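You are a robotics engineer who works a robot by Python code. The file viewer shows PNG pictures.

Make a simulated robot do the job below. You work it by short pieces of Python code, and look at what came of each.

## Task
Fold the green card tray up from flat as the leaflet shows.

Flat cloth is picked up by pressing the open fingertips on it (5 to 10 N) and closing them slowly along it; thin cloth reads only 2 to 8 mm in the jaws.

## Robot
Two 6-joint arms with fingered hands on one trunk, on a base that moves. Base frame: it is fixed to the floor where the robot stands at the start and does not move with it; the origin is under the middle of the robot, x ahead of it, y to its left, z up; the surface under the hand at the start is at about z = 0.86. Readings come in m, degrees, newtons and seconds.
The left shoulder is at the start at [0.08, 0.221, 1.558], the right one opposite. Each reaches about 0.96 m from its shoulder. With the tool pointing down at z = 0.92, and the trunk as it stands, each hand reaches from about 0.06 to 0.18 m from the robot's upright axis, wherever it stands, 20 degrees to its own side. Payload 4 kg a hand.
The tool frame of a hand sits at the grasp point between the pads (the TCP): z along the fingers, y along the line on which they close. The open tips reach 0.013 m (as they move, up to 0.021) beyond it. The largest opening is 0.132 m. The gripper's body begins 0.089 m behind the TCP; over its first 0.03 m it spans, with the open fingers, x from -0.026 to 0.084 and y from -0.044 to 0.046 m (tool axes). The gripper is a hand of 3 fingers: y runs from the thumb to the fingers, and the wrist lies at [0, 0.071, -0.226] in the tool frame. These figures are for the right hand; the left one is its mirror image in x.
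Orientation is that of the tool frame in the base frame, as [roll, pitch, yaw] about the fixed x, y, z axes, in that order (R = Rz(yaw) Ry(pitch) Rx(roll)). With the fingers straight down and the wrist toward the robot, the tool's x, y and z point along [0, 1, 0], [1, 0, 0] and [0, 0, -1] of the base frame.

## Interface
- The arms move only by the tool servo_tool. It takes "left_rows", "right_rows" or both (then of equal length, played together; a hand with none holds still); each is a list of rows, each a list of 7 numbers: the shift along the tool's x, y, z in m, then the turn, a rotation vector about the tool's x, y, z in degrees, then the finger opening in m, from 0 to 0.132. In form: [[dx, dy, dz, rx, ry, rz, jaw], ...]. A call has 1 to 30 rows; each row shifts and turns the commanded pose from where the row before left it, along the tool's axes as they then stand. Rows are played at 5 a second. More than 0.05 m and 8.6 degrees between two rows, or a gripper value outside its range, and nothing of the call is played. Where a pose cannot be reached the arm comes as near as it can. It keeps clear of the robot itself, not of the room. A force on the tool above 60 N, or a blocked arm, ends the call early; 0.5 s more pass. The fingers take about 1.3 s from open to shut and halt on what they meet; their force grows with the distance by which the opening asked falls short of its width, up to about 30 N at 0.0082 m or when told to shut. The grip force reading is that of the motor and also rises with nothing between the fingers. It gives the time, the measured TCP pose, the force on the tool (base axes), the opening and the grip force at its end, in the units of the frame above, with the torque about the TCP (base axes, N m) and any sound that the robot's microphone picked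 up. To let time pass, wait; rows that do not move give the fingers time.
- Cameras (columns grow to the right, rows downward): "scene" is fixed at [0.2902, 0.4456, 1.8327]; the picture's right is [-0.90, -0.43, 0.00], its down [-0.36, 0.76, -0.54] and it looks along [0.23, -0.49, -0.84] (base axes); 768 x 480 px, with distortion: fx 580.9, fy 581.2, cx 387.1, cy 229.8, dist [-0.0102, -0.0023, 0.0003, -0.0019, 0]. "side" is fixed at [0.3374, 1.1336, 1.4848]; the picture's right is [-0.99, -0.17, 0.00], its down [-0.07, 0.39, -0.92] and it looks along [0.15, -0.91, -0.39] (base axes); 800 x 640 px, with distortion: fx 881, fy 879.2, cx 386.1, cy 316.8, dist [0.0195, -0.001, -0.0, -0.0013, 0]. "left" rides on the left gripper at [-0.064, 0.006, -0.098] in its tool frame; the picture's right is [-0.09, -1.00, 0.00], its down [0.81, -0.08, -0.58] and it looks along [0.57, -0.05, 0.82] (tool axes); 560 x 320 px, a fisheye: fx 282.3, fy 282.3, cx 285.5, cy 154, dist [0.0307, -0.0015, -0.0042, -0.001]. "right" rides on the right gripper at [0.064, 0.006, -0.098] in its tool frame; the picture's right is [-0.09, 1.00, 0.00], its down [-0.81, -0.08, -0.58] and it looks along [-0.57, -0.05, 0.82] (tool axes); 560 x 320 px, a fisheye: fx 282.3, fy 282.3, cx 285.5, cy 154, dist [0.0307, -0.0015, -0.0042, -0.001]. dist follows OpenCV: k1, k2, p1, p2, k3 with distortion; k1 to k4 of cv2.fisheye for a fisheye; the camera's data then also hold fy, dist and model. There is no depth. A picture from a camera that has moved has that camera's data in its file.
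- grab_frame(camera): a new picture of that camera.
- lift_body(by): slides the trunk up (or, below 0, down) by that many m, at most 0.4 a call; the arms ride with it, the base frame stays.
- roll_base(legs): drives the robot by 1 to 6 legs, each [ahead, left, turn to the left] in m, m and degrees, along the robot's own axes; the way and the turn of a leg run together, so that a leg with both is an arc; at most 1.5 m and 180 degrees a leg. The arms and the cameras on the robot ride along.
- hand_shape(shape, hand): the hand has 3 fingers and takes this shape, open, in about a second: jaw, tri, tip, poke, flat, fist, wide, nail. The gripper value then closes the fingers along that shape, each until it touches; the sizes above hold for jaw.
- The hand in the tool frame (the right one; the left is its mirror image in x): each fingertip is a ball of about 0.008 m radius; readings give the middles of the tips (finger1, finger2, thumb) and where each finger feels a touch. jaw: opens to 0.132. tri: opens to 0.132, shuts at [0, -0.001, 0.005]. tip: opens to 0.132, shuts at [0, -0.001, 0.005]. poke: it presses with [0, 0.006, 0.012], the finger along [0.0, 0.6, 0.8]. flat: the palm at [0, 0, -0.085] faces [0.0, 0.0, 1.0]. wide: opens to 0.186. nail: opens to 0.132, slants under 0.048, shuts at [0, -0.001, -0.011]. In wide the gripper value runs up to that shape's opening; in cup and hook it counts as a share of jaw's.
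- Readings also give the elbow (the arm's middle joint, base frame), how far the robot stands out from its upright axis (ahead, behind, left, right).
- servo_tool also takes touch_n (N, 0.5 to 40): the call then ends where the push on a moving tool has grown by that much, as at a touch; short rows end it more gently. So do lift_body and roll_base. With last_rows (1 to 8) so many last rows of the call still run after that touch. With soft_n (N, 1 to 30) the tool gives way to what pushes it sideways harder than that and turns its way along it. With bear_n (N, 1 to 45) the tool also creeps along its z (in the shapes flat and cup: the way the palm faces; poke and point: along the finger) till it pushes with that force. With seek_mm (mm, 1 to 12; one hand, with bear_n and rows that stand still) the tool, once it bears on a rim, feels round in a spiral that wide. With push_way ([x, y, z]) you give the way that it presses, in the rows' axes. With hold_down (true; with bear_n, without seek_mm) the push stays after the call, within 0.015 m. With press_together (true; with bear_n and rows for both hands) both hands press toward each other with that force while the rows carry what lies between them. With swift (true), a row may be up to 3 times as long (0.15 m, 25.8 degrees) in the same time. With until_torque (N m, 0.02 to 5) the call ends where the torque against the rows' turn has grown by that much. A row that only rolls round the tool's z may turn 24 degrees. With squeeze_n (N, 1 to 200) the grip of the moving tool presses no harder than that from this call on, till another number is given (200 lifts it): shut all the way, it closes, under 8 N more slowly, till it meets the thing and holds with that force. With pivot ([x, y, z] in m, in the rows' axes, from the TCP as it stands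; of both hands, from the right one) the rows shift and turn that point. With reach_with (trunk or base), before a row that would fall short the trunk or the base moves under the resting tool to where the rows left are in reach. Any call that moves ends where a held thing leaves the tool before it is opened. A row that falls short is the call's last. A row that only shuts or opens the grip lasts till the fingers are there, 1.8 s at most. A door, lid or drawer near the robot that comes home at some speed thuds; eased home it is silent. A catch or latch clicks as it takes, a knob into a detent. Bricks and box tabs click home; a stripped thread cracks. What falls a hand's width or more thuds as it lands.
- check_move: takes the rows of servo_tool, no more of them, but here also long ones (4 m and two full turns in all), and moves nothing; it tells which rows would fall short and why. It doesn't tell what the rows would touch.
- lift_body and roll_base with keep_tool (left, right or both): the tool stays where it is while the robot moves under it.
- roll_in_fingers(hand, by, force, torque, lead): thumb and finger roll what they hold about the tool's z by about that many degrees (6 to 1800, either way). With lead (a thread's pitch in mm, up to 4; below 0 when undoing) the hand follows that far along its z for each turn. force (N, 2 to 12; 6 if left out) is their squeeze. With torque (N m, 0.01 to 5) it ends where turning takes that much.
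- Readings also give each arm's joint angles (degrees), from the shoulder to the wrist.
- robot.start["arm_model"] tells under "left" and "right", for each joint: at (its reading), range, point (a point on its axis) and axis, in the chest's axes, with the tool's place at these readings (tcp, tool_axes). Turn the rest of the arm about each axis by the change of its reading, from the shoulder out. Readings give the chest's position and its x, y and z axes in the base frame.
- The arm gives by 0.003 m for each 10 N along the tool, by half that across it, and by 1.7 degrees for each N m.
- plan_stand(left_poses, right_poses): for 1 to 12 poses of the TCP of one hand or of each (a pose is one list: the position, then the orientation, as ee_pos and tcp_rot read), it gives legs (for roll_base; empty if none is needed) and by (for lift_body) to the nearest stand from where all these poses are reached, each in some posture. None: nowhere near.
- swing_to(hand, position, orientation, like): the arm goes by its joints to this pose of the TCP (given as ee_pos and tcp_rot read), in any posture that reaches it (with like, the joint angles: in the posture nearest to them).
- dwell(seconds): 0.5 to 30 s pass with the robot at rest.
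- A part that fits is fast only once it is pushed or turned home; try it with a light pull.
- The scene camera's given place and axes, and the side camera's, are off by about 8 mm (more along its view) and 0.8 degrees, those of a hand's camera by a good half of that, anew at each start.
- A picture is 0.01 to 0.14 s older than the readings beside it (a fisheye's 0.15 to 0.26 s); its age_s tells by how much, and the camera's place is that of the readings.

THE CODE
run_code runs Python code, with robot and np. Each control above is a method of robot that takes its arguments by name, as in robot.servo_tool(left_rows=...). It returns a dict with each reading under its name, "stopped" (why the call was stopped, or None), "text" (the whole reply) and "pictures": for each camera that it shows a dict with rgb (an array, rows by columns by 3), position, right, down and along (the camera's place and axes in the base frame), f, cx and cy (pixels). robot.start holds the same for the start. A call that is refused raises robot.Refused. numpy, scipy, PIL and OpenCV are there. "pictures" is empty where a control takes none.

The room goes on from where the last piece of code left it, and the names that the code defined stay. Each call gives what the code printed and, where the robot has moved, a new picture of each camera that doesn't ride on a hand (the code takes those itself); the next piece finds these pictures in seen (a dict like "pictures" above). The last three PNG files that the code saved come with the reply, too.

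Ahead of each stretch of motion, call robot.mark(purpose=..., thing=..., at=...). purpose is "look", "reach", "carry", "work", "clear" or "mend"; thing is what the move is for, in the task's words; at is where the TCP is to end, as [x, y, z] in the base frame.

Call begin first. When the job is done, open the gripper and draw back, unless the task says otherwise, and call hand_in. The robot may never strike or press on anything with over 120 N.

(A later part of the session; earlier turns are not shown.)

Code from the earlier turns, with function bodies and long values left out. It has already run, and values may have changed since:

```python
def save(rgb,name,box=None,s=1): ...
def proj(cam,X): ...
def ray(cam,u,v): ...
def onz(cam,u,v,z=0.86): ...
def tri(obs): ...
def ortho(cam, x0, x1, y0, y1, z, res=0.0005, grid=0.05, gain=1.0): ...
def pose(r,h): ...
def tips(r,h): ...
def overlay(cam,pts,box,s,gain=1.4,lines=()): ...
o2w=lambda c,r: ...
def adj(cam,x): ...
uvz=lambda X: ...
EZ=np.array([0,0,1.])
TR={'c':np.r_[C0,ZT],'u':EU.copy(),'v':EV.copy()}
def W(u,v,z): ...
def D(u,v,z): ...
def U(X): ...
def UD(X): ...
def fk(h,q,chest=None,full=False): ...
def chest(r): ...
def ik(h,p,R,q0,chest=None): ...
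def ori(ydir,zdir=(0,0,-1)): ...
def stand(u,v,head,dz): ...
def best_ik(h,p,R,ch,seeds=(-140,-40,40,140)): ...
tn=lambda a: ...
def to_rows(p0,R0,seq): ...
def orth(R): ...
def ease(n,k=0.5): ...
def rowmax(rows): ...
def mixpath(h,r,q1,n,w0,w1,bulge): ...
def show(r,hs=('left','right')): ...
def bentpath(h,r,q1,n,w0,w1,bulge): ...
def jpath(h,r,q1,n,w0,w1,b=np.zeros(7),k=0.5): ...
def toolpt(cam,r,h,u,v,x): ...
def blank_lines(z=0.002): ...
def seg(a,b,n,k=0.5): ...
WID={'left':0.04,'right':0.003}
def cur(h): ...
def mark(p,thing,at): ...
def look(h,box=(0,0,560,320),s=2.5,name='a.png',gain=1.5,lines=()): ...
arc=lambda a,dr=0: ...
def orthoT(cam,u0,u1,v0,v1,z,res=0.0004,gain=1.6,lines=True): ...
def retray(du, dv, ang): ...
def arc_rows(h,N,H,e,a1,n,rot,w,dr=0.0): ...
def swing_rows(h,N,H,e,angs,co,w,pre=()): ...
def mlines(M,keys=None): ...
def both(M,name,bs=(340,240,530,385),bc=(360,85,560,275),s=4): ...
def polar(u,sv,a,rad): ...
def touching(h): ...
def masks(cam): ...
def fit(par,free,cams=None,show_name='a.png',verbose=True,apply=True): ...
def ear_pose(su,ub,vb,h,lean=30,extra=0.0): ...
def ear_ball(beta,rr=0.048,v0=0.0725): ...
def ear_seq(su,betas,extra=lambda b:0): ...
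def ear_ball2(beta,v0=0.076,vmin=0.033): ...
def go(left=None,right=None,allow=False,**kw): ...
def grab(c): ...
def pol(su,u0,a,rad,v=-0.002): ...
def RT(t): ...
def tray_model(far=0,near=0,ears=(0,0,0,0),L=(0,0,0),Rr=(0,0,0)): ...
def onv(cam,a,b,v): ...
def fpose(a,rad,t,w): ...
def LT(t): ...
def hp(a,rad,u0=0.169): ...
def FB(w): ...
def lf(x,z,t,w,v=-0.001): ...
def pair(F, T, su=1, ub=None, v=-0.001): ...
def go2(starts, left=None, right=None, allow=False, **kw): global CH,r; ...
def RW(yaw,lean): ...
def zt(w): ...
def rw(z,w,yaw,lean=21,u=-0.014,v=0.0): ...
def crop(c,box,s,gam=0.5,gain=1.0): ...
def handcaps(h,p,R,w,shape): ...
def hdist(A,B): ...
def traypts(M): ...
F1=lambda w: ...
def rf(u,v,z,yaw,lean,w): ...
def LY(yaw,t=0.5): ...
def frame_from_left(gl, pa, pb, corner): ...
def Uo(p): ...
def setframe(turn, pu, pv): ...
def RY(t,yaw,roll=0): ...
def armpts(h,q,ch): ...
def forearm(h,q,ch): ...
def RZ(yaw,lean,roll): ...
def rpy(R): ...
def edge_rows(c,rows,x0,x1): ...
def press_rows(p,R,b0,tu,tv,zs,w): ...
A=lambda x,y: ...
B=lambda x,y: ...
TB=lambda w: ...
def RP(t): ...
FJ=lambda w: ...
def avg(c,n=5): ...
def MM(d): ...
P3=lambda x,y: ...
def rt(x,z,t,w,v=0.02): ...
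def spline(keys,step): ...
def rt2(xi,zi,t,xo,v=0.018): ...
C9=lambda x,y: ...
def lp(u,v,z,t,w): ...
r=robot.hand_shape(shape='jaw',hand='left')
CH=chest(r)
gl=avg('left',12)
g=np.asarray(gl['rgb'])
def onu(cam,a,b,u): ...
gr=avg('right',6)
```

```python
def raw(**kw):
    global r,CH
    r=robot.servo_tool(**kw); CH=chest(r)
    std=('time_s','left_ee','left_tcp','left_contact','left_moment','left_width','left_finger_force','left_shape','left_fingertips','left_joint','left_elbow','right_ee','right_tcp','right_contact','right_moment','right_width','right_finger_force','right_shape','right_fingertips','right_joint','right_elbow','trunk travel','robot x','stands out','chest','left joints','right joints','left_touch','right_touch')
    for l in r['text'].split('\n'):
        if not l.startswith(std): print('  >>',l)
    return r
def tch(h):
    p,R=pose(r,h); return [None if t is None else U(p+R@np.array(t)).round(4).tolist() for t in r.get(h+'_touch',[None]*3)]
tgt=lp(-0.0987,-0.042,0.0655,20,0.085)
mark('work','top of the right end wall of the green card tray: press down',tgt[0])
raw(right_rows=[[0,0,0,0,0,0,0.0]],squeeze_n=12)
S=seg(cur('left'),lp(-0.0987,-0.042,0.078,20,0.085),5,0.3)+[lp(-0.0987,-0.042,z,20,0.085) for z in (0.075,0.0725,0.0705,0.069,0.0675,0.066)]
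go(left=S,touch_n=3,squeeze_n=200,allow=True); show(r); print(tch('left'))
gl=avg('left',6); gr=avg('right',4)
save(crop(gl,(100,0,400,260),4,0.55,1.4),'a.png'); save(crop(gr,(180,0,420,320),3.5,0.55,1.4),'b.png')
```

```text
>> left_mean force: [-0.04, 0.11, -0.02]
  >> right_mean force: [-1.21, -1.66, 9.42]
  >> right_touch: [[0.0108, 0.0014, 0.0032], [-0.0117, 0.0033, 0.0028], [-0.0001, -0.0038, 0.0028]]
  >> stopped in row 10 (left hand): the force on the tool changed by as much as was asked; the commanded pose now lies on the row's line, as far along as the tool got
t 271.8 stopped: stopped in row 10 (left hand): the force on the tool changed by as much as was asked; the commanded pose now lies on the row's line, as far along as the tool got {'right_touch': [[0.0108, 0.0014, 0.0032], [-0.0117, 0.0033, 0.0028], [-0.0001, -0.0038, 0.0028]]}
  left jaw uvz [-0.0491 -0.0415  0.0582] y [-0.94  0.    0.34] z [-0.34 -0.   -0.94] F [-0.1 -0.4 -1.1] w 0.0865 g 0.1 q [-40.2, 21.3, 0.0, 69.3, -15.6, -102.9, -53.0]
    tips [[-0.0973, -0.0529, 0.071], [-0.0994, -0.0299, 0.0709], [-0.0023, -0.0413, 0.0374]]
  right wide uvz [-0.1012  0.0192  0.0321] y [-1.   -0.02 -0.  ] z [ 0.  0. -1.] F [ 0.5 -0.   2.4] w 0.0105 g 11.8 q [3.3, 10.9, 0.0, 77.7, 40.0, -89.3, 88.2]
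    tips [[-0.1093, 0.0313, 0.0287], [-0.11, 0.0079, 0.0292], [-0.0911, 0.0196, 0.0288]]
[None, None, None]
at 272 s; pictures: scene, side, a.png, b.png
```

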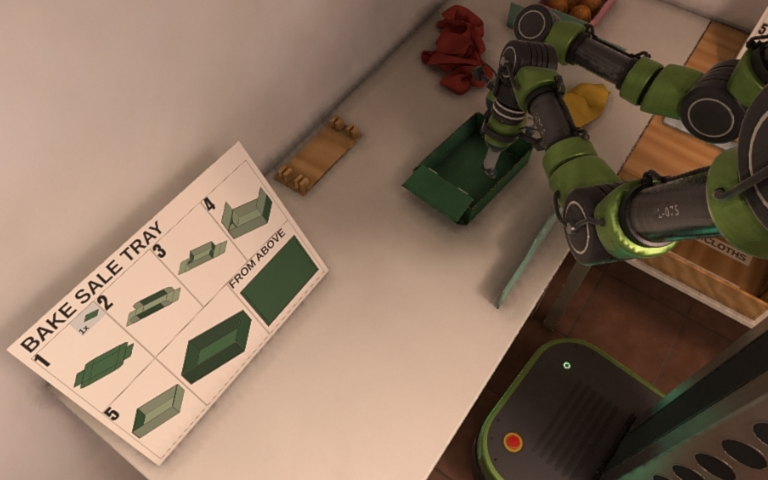

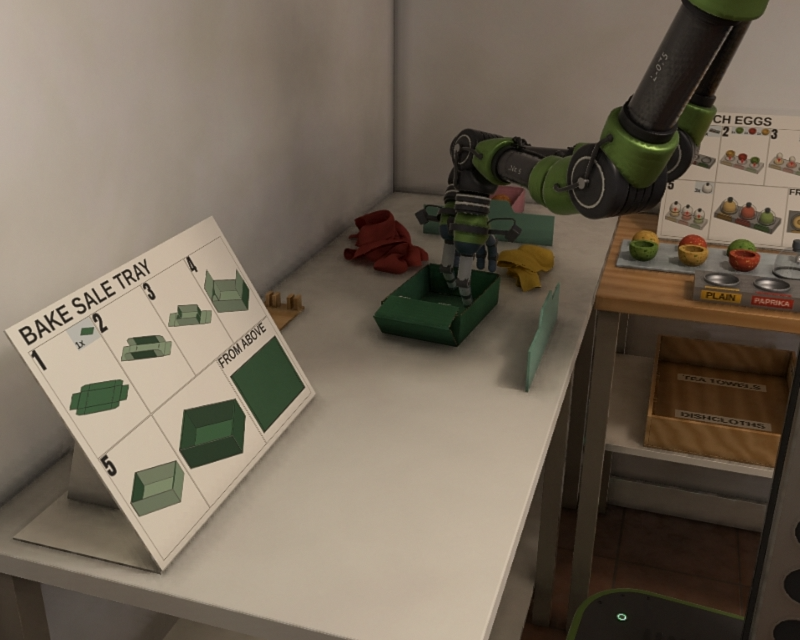

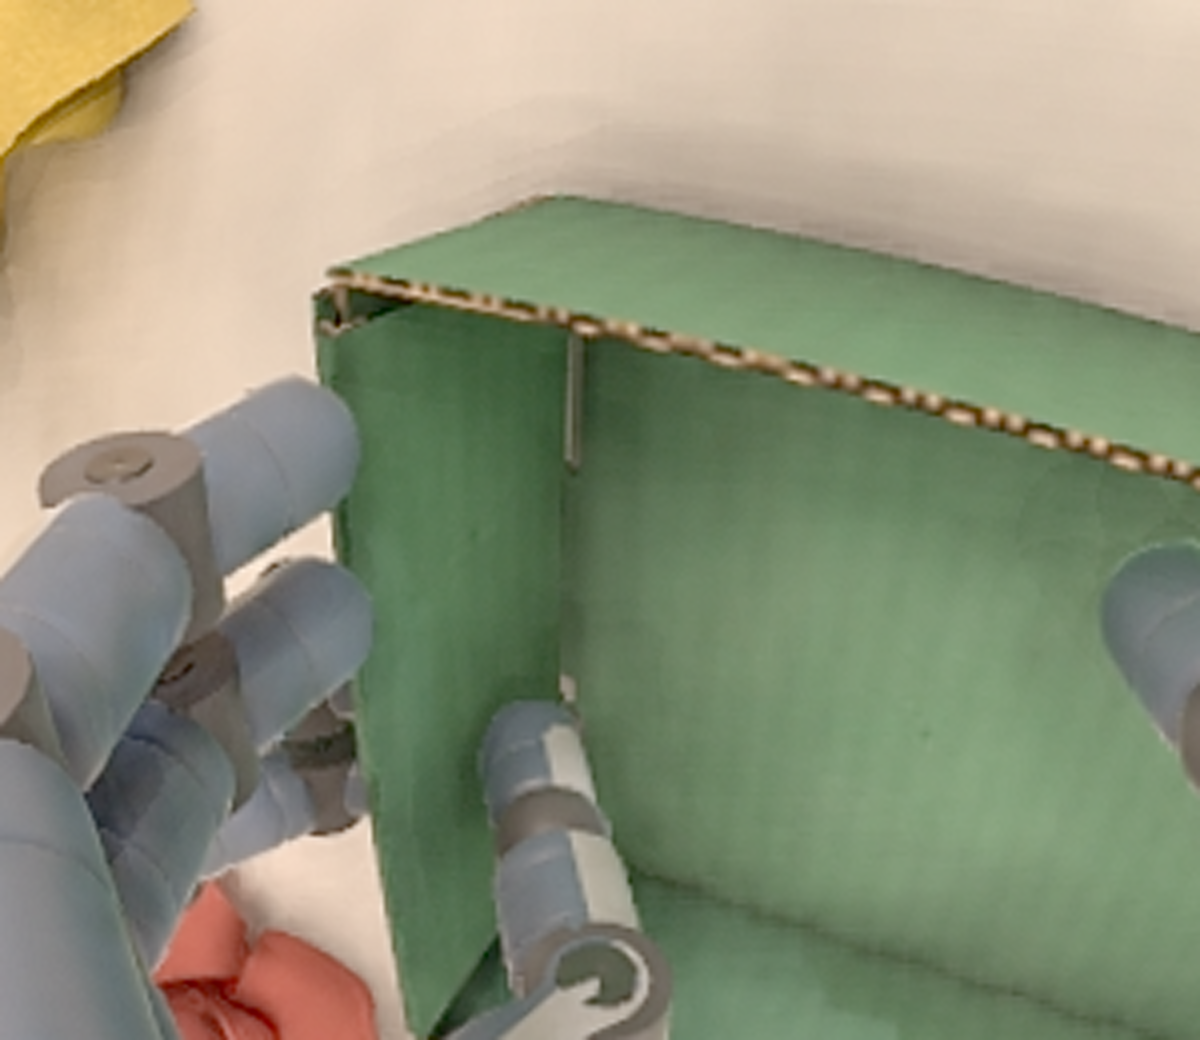

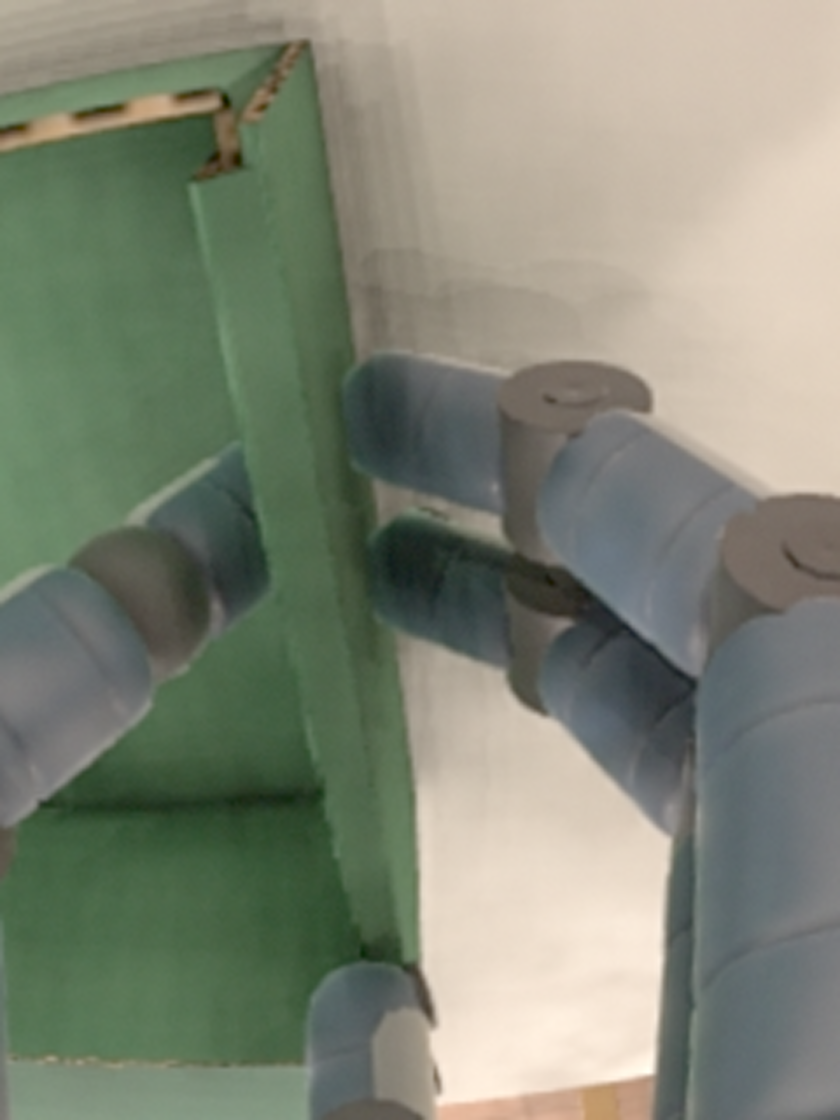

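```python
def press(h,d,du=0.0,dv=0.0,n=4,w=None,hold=2,**kw):
    p,R=pose(r,h); st=R.T@((-d*EZ+du*TR['u']+dv*TR['v'])/n); w=WID[h] if w is None else w
    rows=[[*map(float,st),0,0,0,float(w)]]*n+[[0,0,0,0,0,0,float(w)]]*hold
    raw(**{h+'_rows':rows},**kw); WID[h]=w
def peek():
    global gl,gr
    show(r); print('touch L',tch('left'),'R',tch('right'))
    gl=avg('left',6); gr=avg('right',4)
    save(np.hstack([crop(gl,(160,50,280,250),5,0.55,1.4),crop(gr,(220,0,340,320),3.125,0.55,1.4)]),'a.png')
press('left',0.008,du=0.0005,n=5); peek()
```

```text
>> left_mean force: [-1.42, 1.62, 7.93]
  >> right_mean force: [0.33, -1.63, 2.28]
t 273.8 stopped: None {'left_touch': [[-0.0124, 0.0489, 0.0092], [0.012, 0.049, 0.0097], None], 'right_touch': [[0.0104, 0.0026, 0.0023], [-0.0121, 0.0036, 0.0027], [-0.0006, -0.0039, 0.0019]]}
  left jaw uvz [-0.0495 -0.0418  0.053 ] y [-0.93 -0.    0.36] z [-0.36  0.   -0.93] F [ 0.7 -1.5  7.8] w 0.0855 g 0.1 q [-40.0, 21.2, 0.0, 68.5, -15.1, -101.3, -53.1]
    tips [[-0.0999, -0.0535, 0.0661], [-0.0995, -0.0303, 0.0667], [-0.003, -0.0413, 0.0314]]
  right wide uvz [-0.1012  0.0191  0.0321] y [-1.   -0.02 -0.  ] z [ 0.    0.01 -1.  ] F [-1.5  1.2  2.3] w 0.0104 g 11.9 q [3.3, 11.0, 0.0, 77.5, 40.1, -89.2, 88.1]
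    tips [[-0.1093, 0.0312, 0.0288], [-0.1099, 0.0078, 0.0292], [-0.0907, 0.0194, 0.0303]]
touch L [[-0.0984, -0.0543, 0.062], [-0.0987, -0.0299, 0.0616], None] R [[-0.1039, 0.0295, 0.0298], [-0.1045, 0.007, 0.0293], [-0.0972, 0.0186, 0.0302]]
at 274 s; pictures: scene, side, a.png
```

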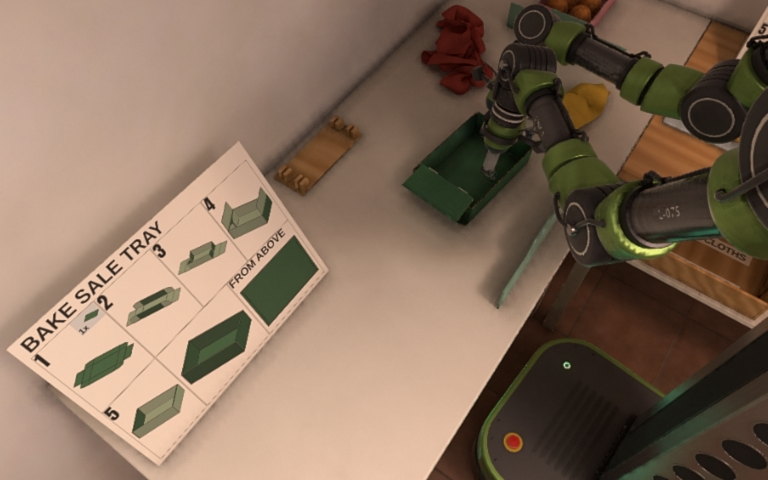

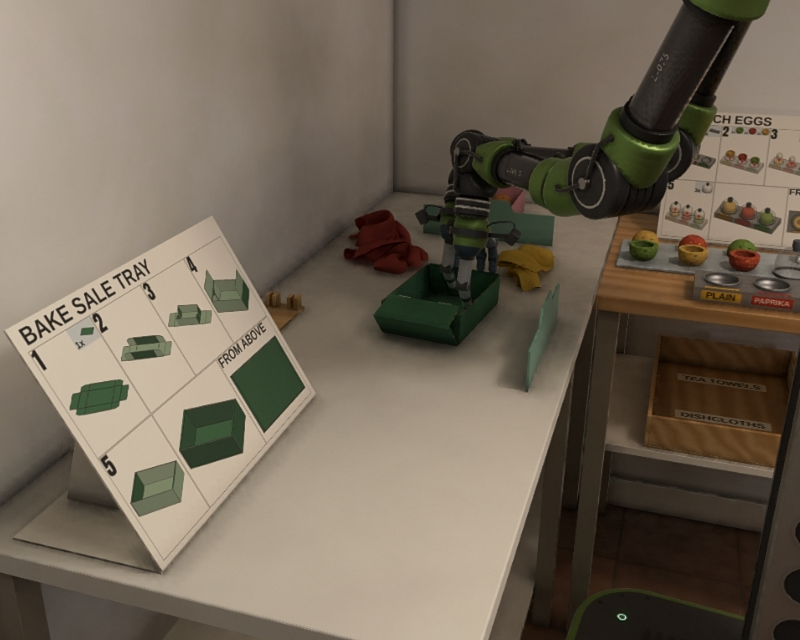

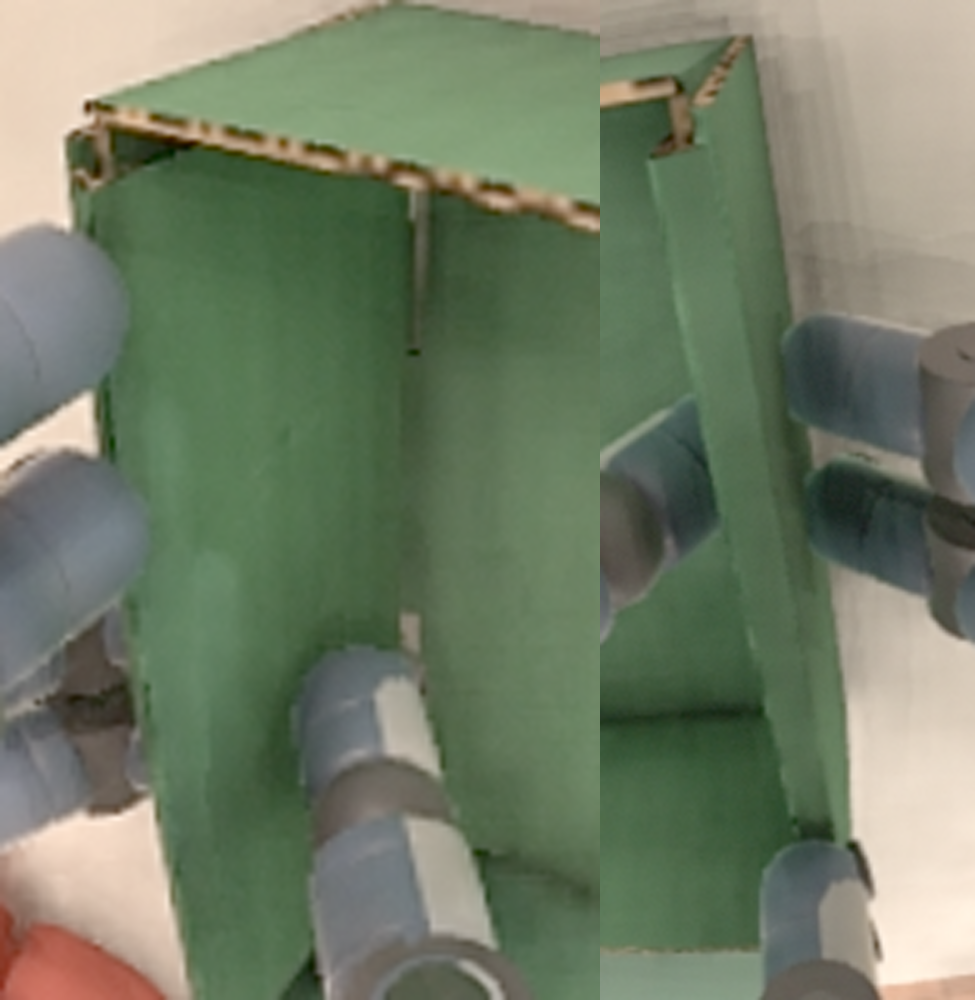

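```python
press('left',0.007,du=0.001,n=5); peek()
```

```text
>> left_mean force: [-2.55, 1.06, 17.51]
  >> right_mean force: [1.8, -1.84, 0.46]
t 275.9 stopped: None {'left_touch': [[-0.0118, 0.0491, 0.0096], [0.0107, 0.0496, 0.0102], None], 'right_touch': [[0.0111, 0.0017, 0.0032], [-0.012, 0.0029, 0.0034], [-0.0001, -0.0034, 0.0031]]}
  left jaw uvz [-0.0485 -0.0413  0.0503] y [-0.93 -0.01  0.37] z [-0.37  0.   -0.93] F [-0.4 -3.2 16.1] w 0.0856 g 0.0 q [-39.5, 20.9, 0.0, 68.4, -14.6, -100.0, -53.4]
    tips [[-0.0979, -0.054, 0.0647], [-0.0984, -0.0301, 0.0648], [-0.0024, -0.0406, 0.028]]
  right wide uvz [-0.1012  0.0189  0.0316] y [-1.   -0.02 -0.  ] z [ 0.    0.01 -1.  ] F [-1.5  1.8 -0.2] w 0.0105 g 12.7 q [3.3, 11.1, 0.0, 77.2, 40.1, -89.1, 88.0]
    tips [[-0.1093, 0.031, 0.0283], [-0.11, 0.0076, 0.0287], [-0.09, 0.0189, 0.0276]]
touch L [[-0.0975, -0.0535, 0.0597], [-0.0984, -0.031, 0.0595], None] R [[-0.1031, 0.03, 0.0285], [-0.1039, 0.0069, 0.0281], [-0.0978, 0.0189, 0.0285]]
at 277 s; pictures: scene, side, a.png
```

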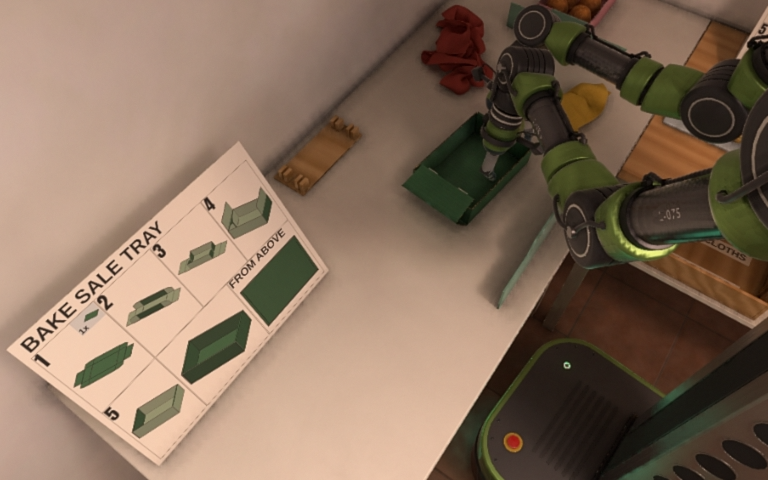

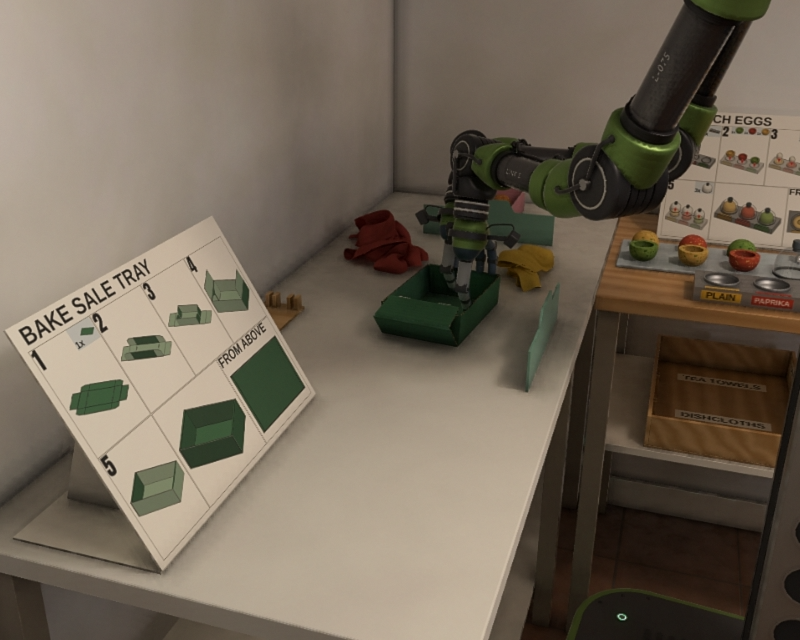

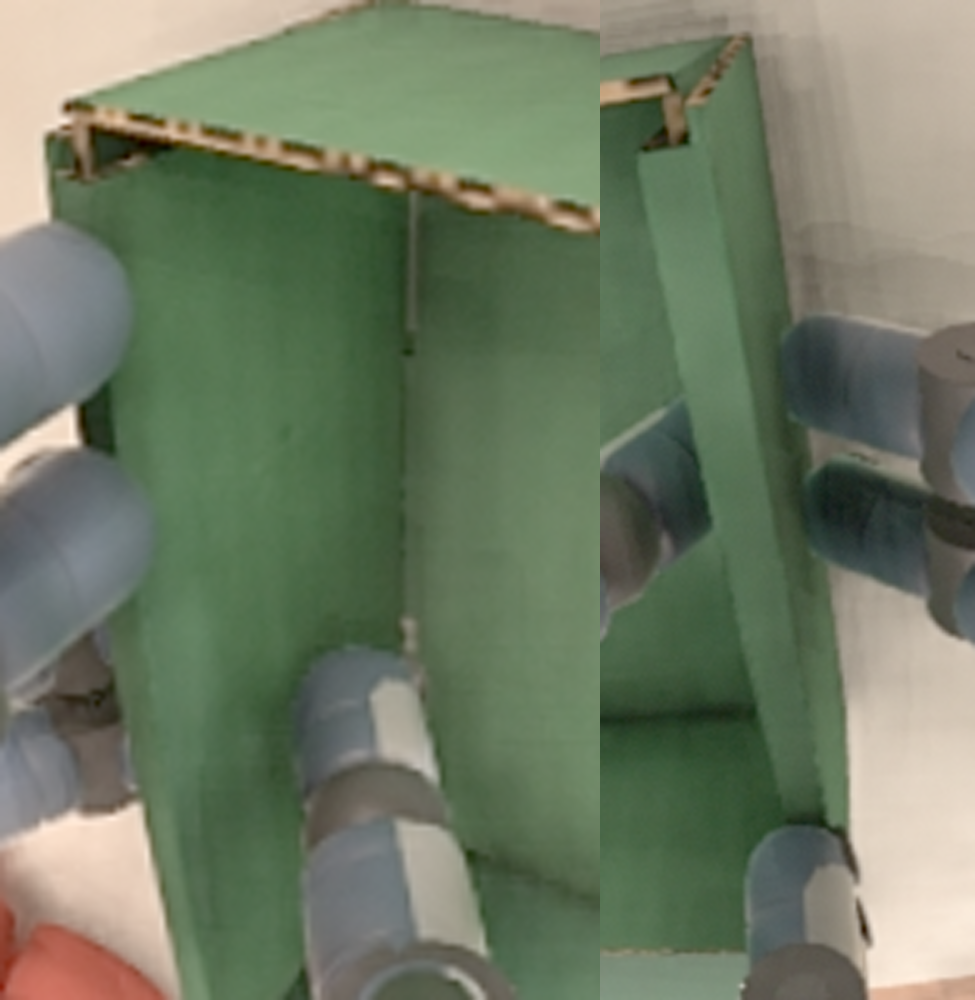

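```python
print(list(r.keys())); print(r['text'])
gl=avg('left',12); gr=avg('right',8); sd=avg('side',8)
save(np.hstack([crop(gl,(225,80,260,190),9,0.5,1.6),crop(gl,(162,60,212,170),9,0.5,1.4),crop(gr,(222,0,282,110),9,0.5,1.4)]),'a.png')
save(crop(sd,(415,255,510,325),12,0.5,1.5),'b.png')
```

```text
['stopped', 'text', 'time_s', 'left_ee_pos', 'left_tcp_rot', 'left_contact_force', 'left_mean force', 'left_moment', 'left_width', 'left_finger_force', 'left_shape', 'left_fingertips', 'left_touch', 'left_joint angles', 'left_elbow', 'right_ee_pos', 'right_tcp_rot', 'right_contact_force', 'right_mean force', 'right_moment', 'right_width', 'right_finger_force', 'right_shape', 'right_fingertips', 'right_touch', 'right_joint angles', 'right_elbow', "left joints allow a turn about the tool's z of", 'trunk travel left (down, up)', 'robot x, y, heading', 'stands out', 'chest position', 'chest axes', 'pictures']
time_s: 275.9
left_ee_pos: [0.4188, -0.3545, 0.9103]
left_tcp_rot: [158.0, -0.3, -15.9]
left_contact_force: [-3.2, 0.5, 16.1]
left_mean force: [-2.55, 1.06, 17.51]
left_moment: [-0.78, 0.2, -0.18]
left_width: 0.0856
left_finger_force: 0.0
left_shape: jaw
left_fingertips: [[-0.0123, 0.0513, 0.0051], [0.0116, 0.0516, 0.0053], [0.0003, -0.0511, 0.0034]]
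left_touch: [[-0.0118, 0.0491, 0.0096], [0.0107, 0.0496, 0.0102], -]
left_joint angles: [-39.5, 20.9, 0.0, 68.4, -14.6, -100.0, -53.4]
left_elbow: [0.2206, -0.0609, 1.188]
right_ee_pos: [0.4627, -0.4214, 0.8916]
right_tcp_rot: [-179.9, -0.3, -16.6]
right_contact_force: [1.3, -1.9, -0.2]
right_mean force: [1.8, -1.84, 0.46]
right_moment: [-0.04, -0.01, 0.0]
right_width: 0.0105
right_finger_force: 12.7
right_shape: wide
right_fingertips: [[0.0122, 0.0079, 0.0034], [-0.0112, 0.009, 0.0028], [-0.0002, -0.0112, 0.004]]
right_touch: [[0.0111, 0.0017, 0.0032], [-0.012, 0.0029, 0.0034], [-0.0001, -0.0034, 0.0031]]
right_joint angles: [3.3, 11.1, 0.0, 77.2, 40.1, -89.1, 88.0]
right_elbow: [0.1143, -0.3872, 1.1613]
left joints allow a turn about the tool's z of: [110.0, -230.0]
trunk travel left (down, up): [-0.778, 0.062]
robot x, y, heading: [-0.0119, -0.1242, -14.1]
stands out: [0.623, 0.29, 0.321, 0.305]
chest position: [-0.0104, -0.12, 1.5246]
chest axes: [[0.9696, -0.2448, -0.0009], [0.2448, 0.9696, 0.0005], [0.0008, -0.0007, 1.0]]
at 277 s; pictures: a.png, b.png
```

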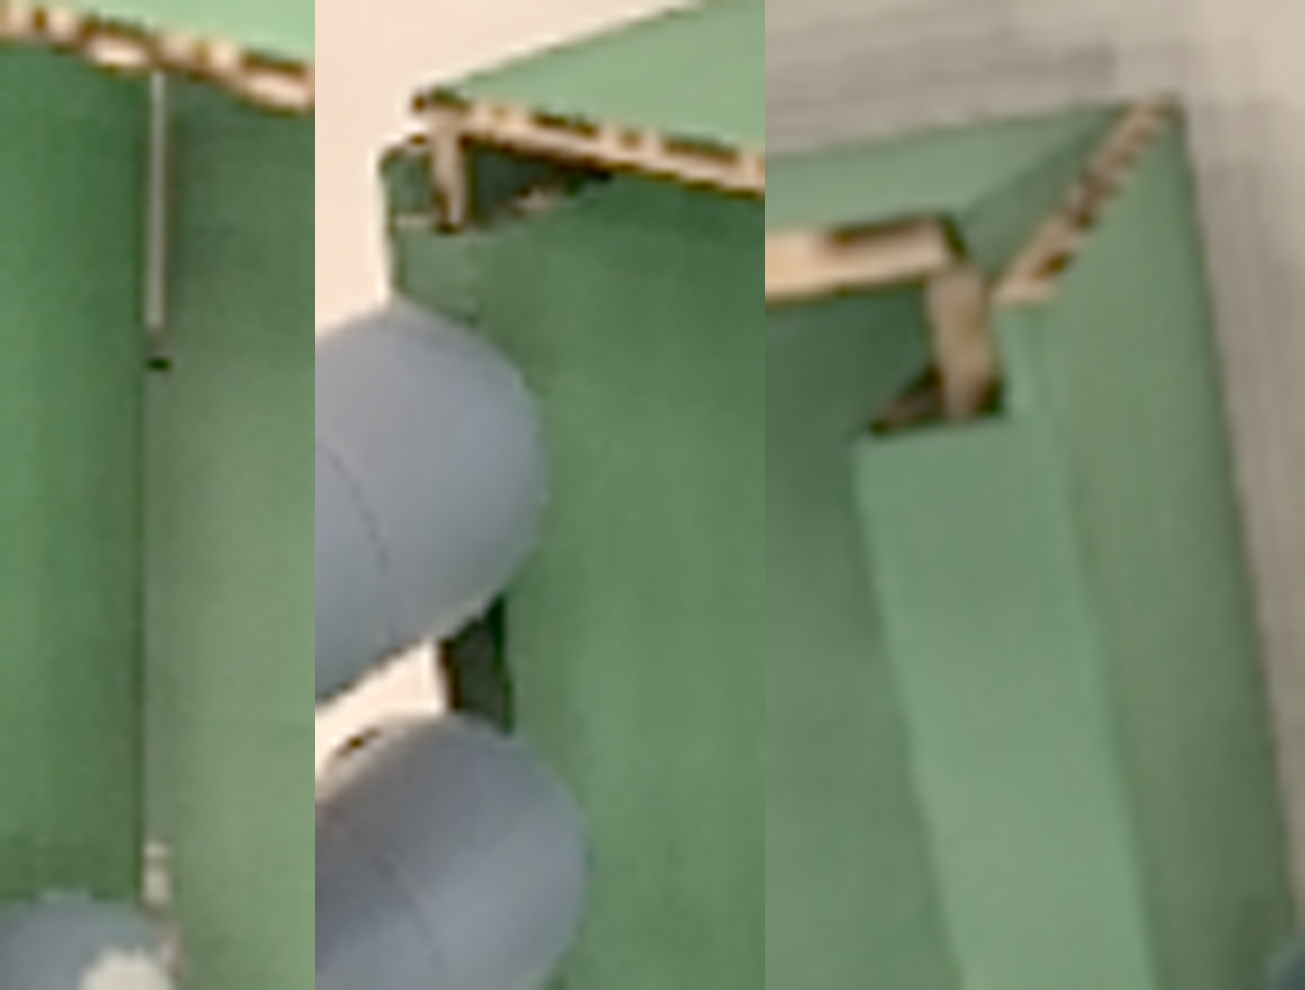

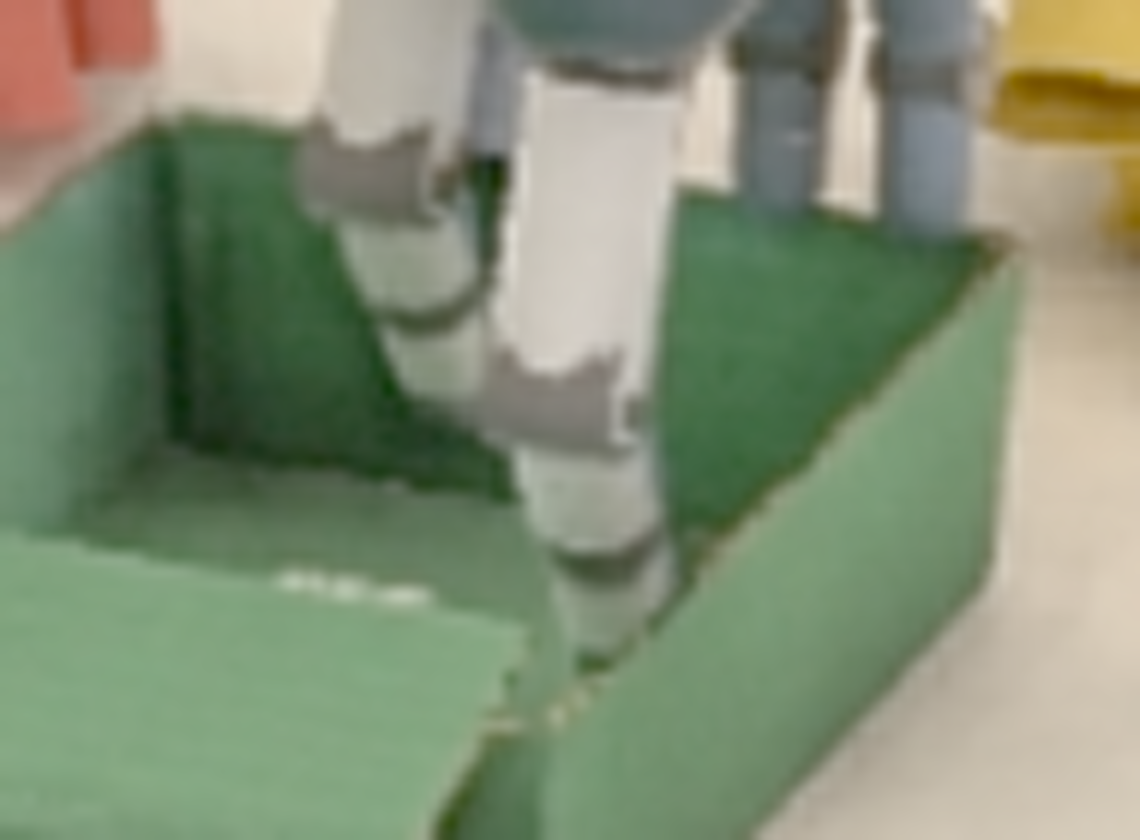

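```python
press('left',0.007,du=0.0,n=5); peek()
save(np.hstack([crop(gl,(225,80,260,190),9,0.5,1.6),crop(gl,(162,60,212,170),9,0.5,1.4),crop(gr,(222,0,282,110),9,0.5,1.4)]),'b.png')
```

```text
>> left_mean force: [-4.1, 2.38, 24.63]
  >> right_mean force: [1.43, -3.74, 0.68]
t 278.7 stopped: None {'left_touch': [[-0.0134, 0.0547, 0.0115], [0.0113, 0.055, 0.0121], None], 'right_touch': [[0.0105, 0.0033, 0.0027], [-0.0121, 0.0032, 0.0032], [-0.0004, -0.0023, 0.0015]]}
  left jaw uvz [-0.0488 -0.0406  0.0466] y [-0.92 -0.01  0.39] z [-0.39  0.   -0.92] F [-1.2 -4.2 24. ] w 0.0876 g 0.1 q [-39.2, 20.7, 0.0, 68.0, -13.9, -98.6, -53.6]
    tips [[-0.0994, -0.0533, 0.0625], [-0.0996, -0.029, 0.0625], [-0.0031, -0.0397, 0.0235]]
  right wide uvz [-0.1025  0.0193  0.0319] y [-1.   -0.02 -0.  ] z [ 0.    0.01 -1.  ] F [-2.6  3.4  1. ] w 0.011 g 11.9 q [3.4, 11.2, 0.0, 77.1, 40.0, -89.1, 87.9]
    tips [[-0.1117, 0.0302, 0.0291], [-0.1112, 0.0079, 0.029], [-0.0929, 0.0192, 0.0301]]
touch L [[-0.1036, -0.0545, 0.0573], [-0.1043, -0.0298, 0.0571], None] R [[-0.1059, 0.0297, 0.0293], [-0.1054, 0.0071, 0.0286], [-0.1001, 0.0189, 0.0304]]
at 279 s; pictures: scene, side, a.png, b.png
```

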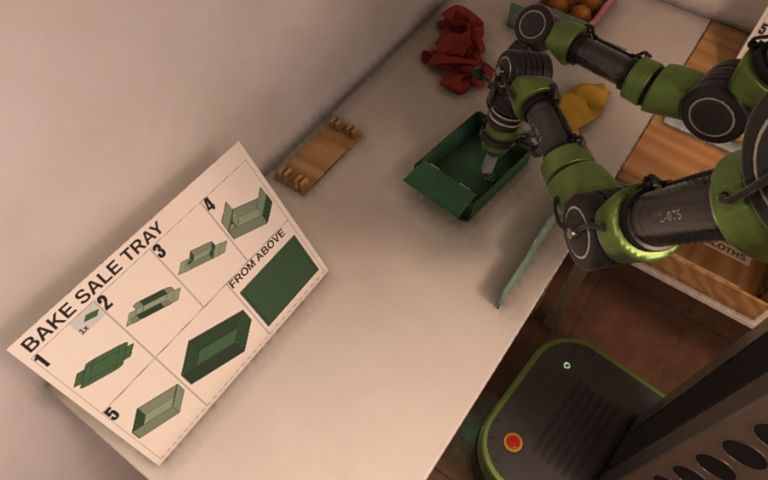

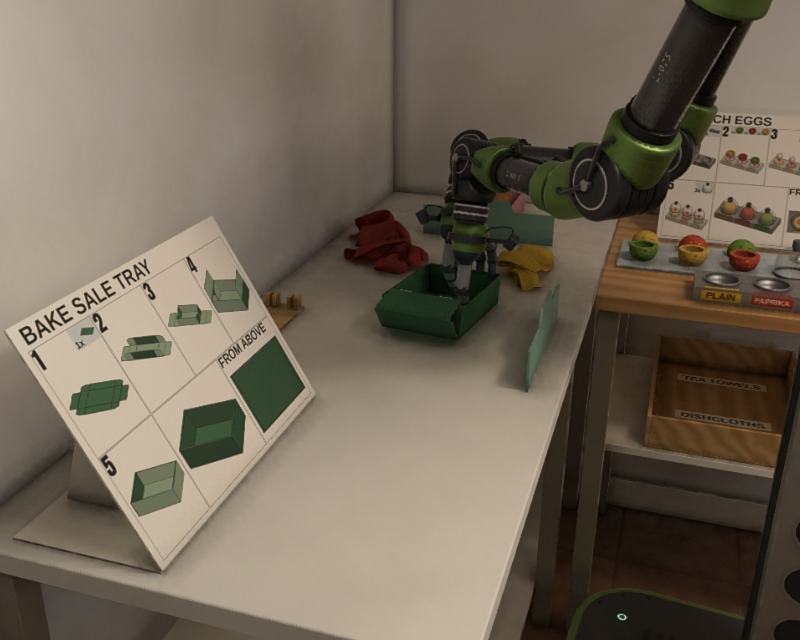

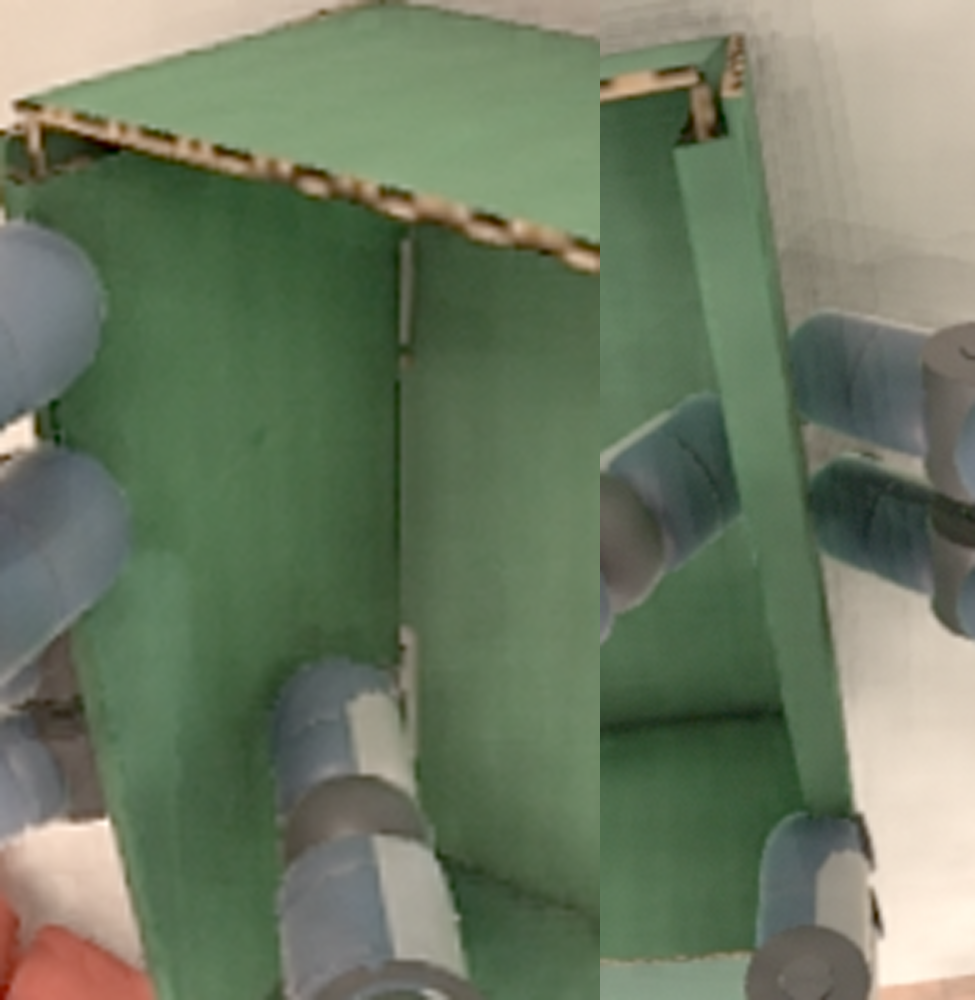

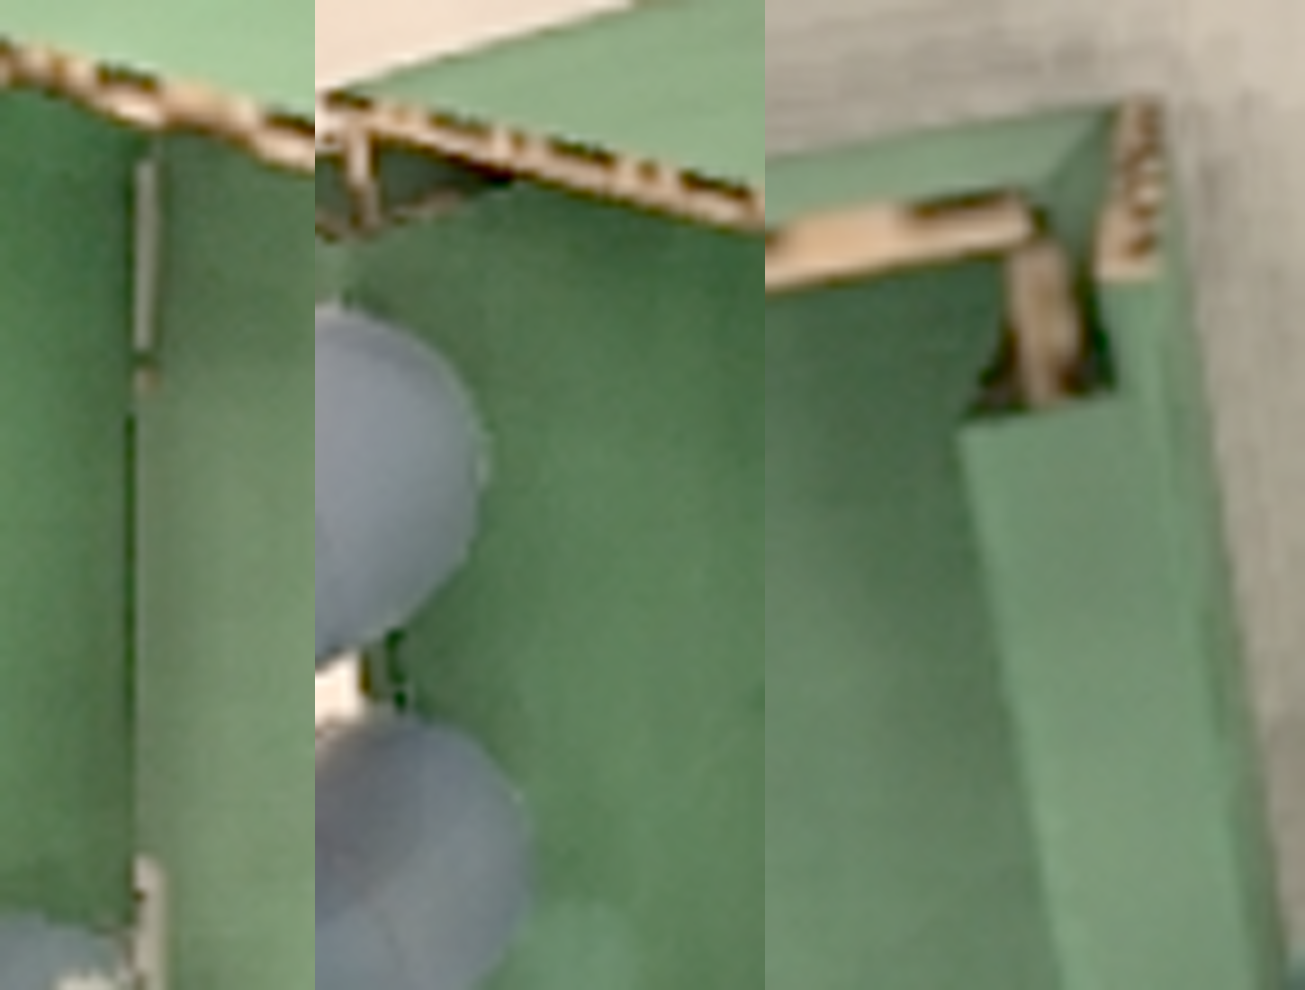

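```python
mark('mend','top of the right end wall of the green card tray: ease the press',pose(r,'left')[0]+0.012*EZ)
press('left',-0.021,du=-0.001,n=6); peek()
save(np.hstack([crop(gl,(225,75,260,185),9,0.5,1.6),crop(gl,(162,60,212,170),9,0.5,1.4),crop(gr,(222,0,282,110),9,0.5,1.4)]),'b.png')
```

```text
>> left_mean force: [-0.09, -0.43, 0.06]
  >> right_mean force: [-0.2, 1.12, 2.47]
t 281.0 stopped: None {'right_touch': [[0.0125, 0.0036, 0.0044], [-0.011, 0.0021, 0.0029], [-0.0004, -0.0038, 0.0018]]}
  left jaw uvz [-0.0496 -0.0426  0.0578] y [-0.94 -0.    0.35] z [-0.35 -0.   -0.94] F [-0.4 -0.3 -0.7] w 0.0845 g 0.1 q [-40.2, 21.4, 0.0, 69.2, -15.7, -102.7, -53.0]
    tips [[-0.0985, -0.054, 0.0704], [-0.0982, -0.0313, 0.0698], [-0.0028, -0.0423, 0.037]]
  right wide uvz [-0.1011  0.0196  0.0312] y [-1.   -0.02 -0.  ] z [ 0.    0.01 -1.  ] F [ 2.4 -0.2  3.8] w 0.009 g 12.1 q [3.3, 10.9, 0.0, 77.8, 40.1, -89.2, 88.2]
    tips [[-0.1101, 0.0319, 0.0276], [-0.1093, 0.0071, 0.0277], [-0.0911, 0.0201, 0.0281]]
touch L [None, None, None] R [[-0.1049, 0.0321, 0.0269], [-0.103, 0.0086, 0.0282], [-0.0973, 0.0193, 0.0294]]
at 281 s; pictures: scene, side, a.png, b.png
```

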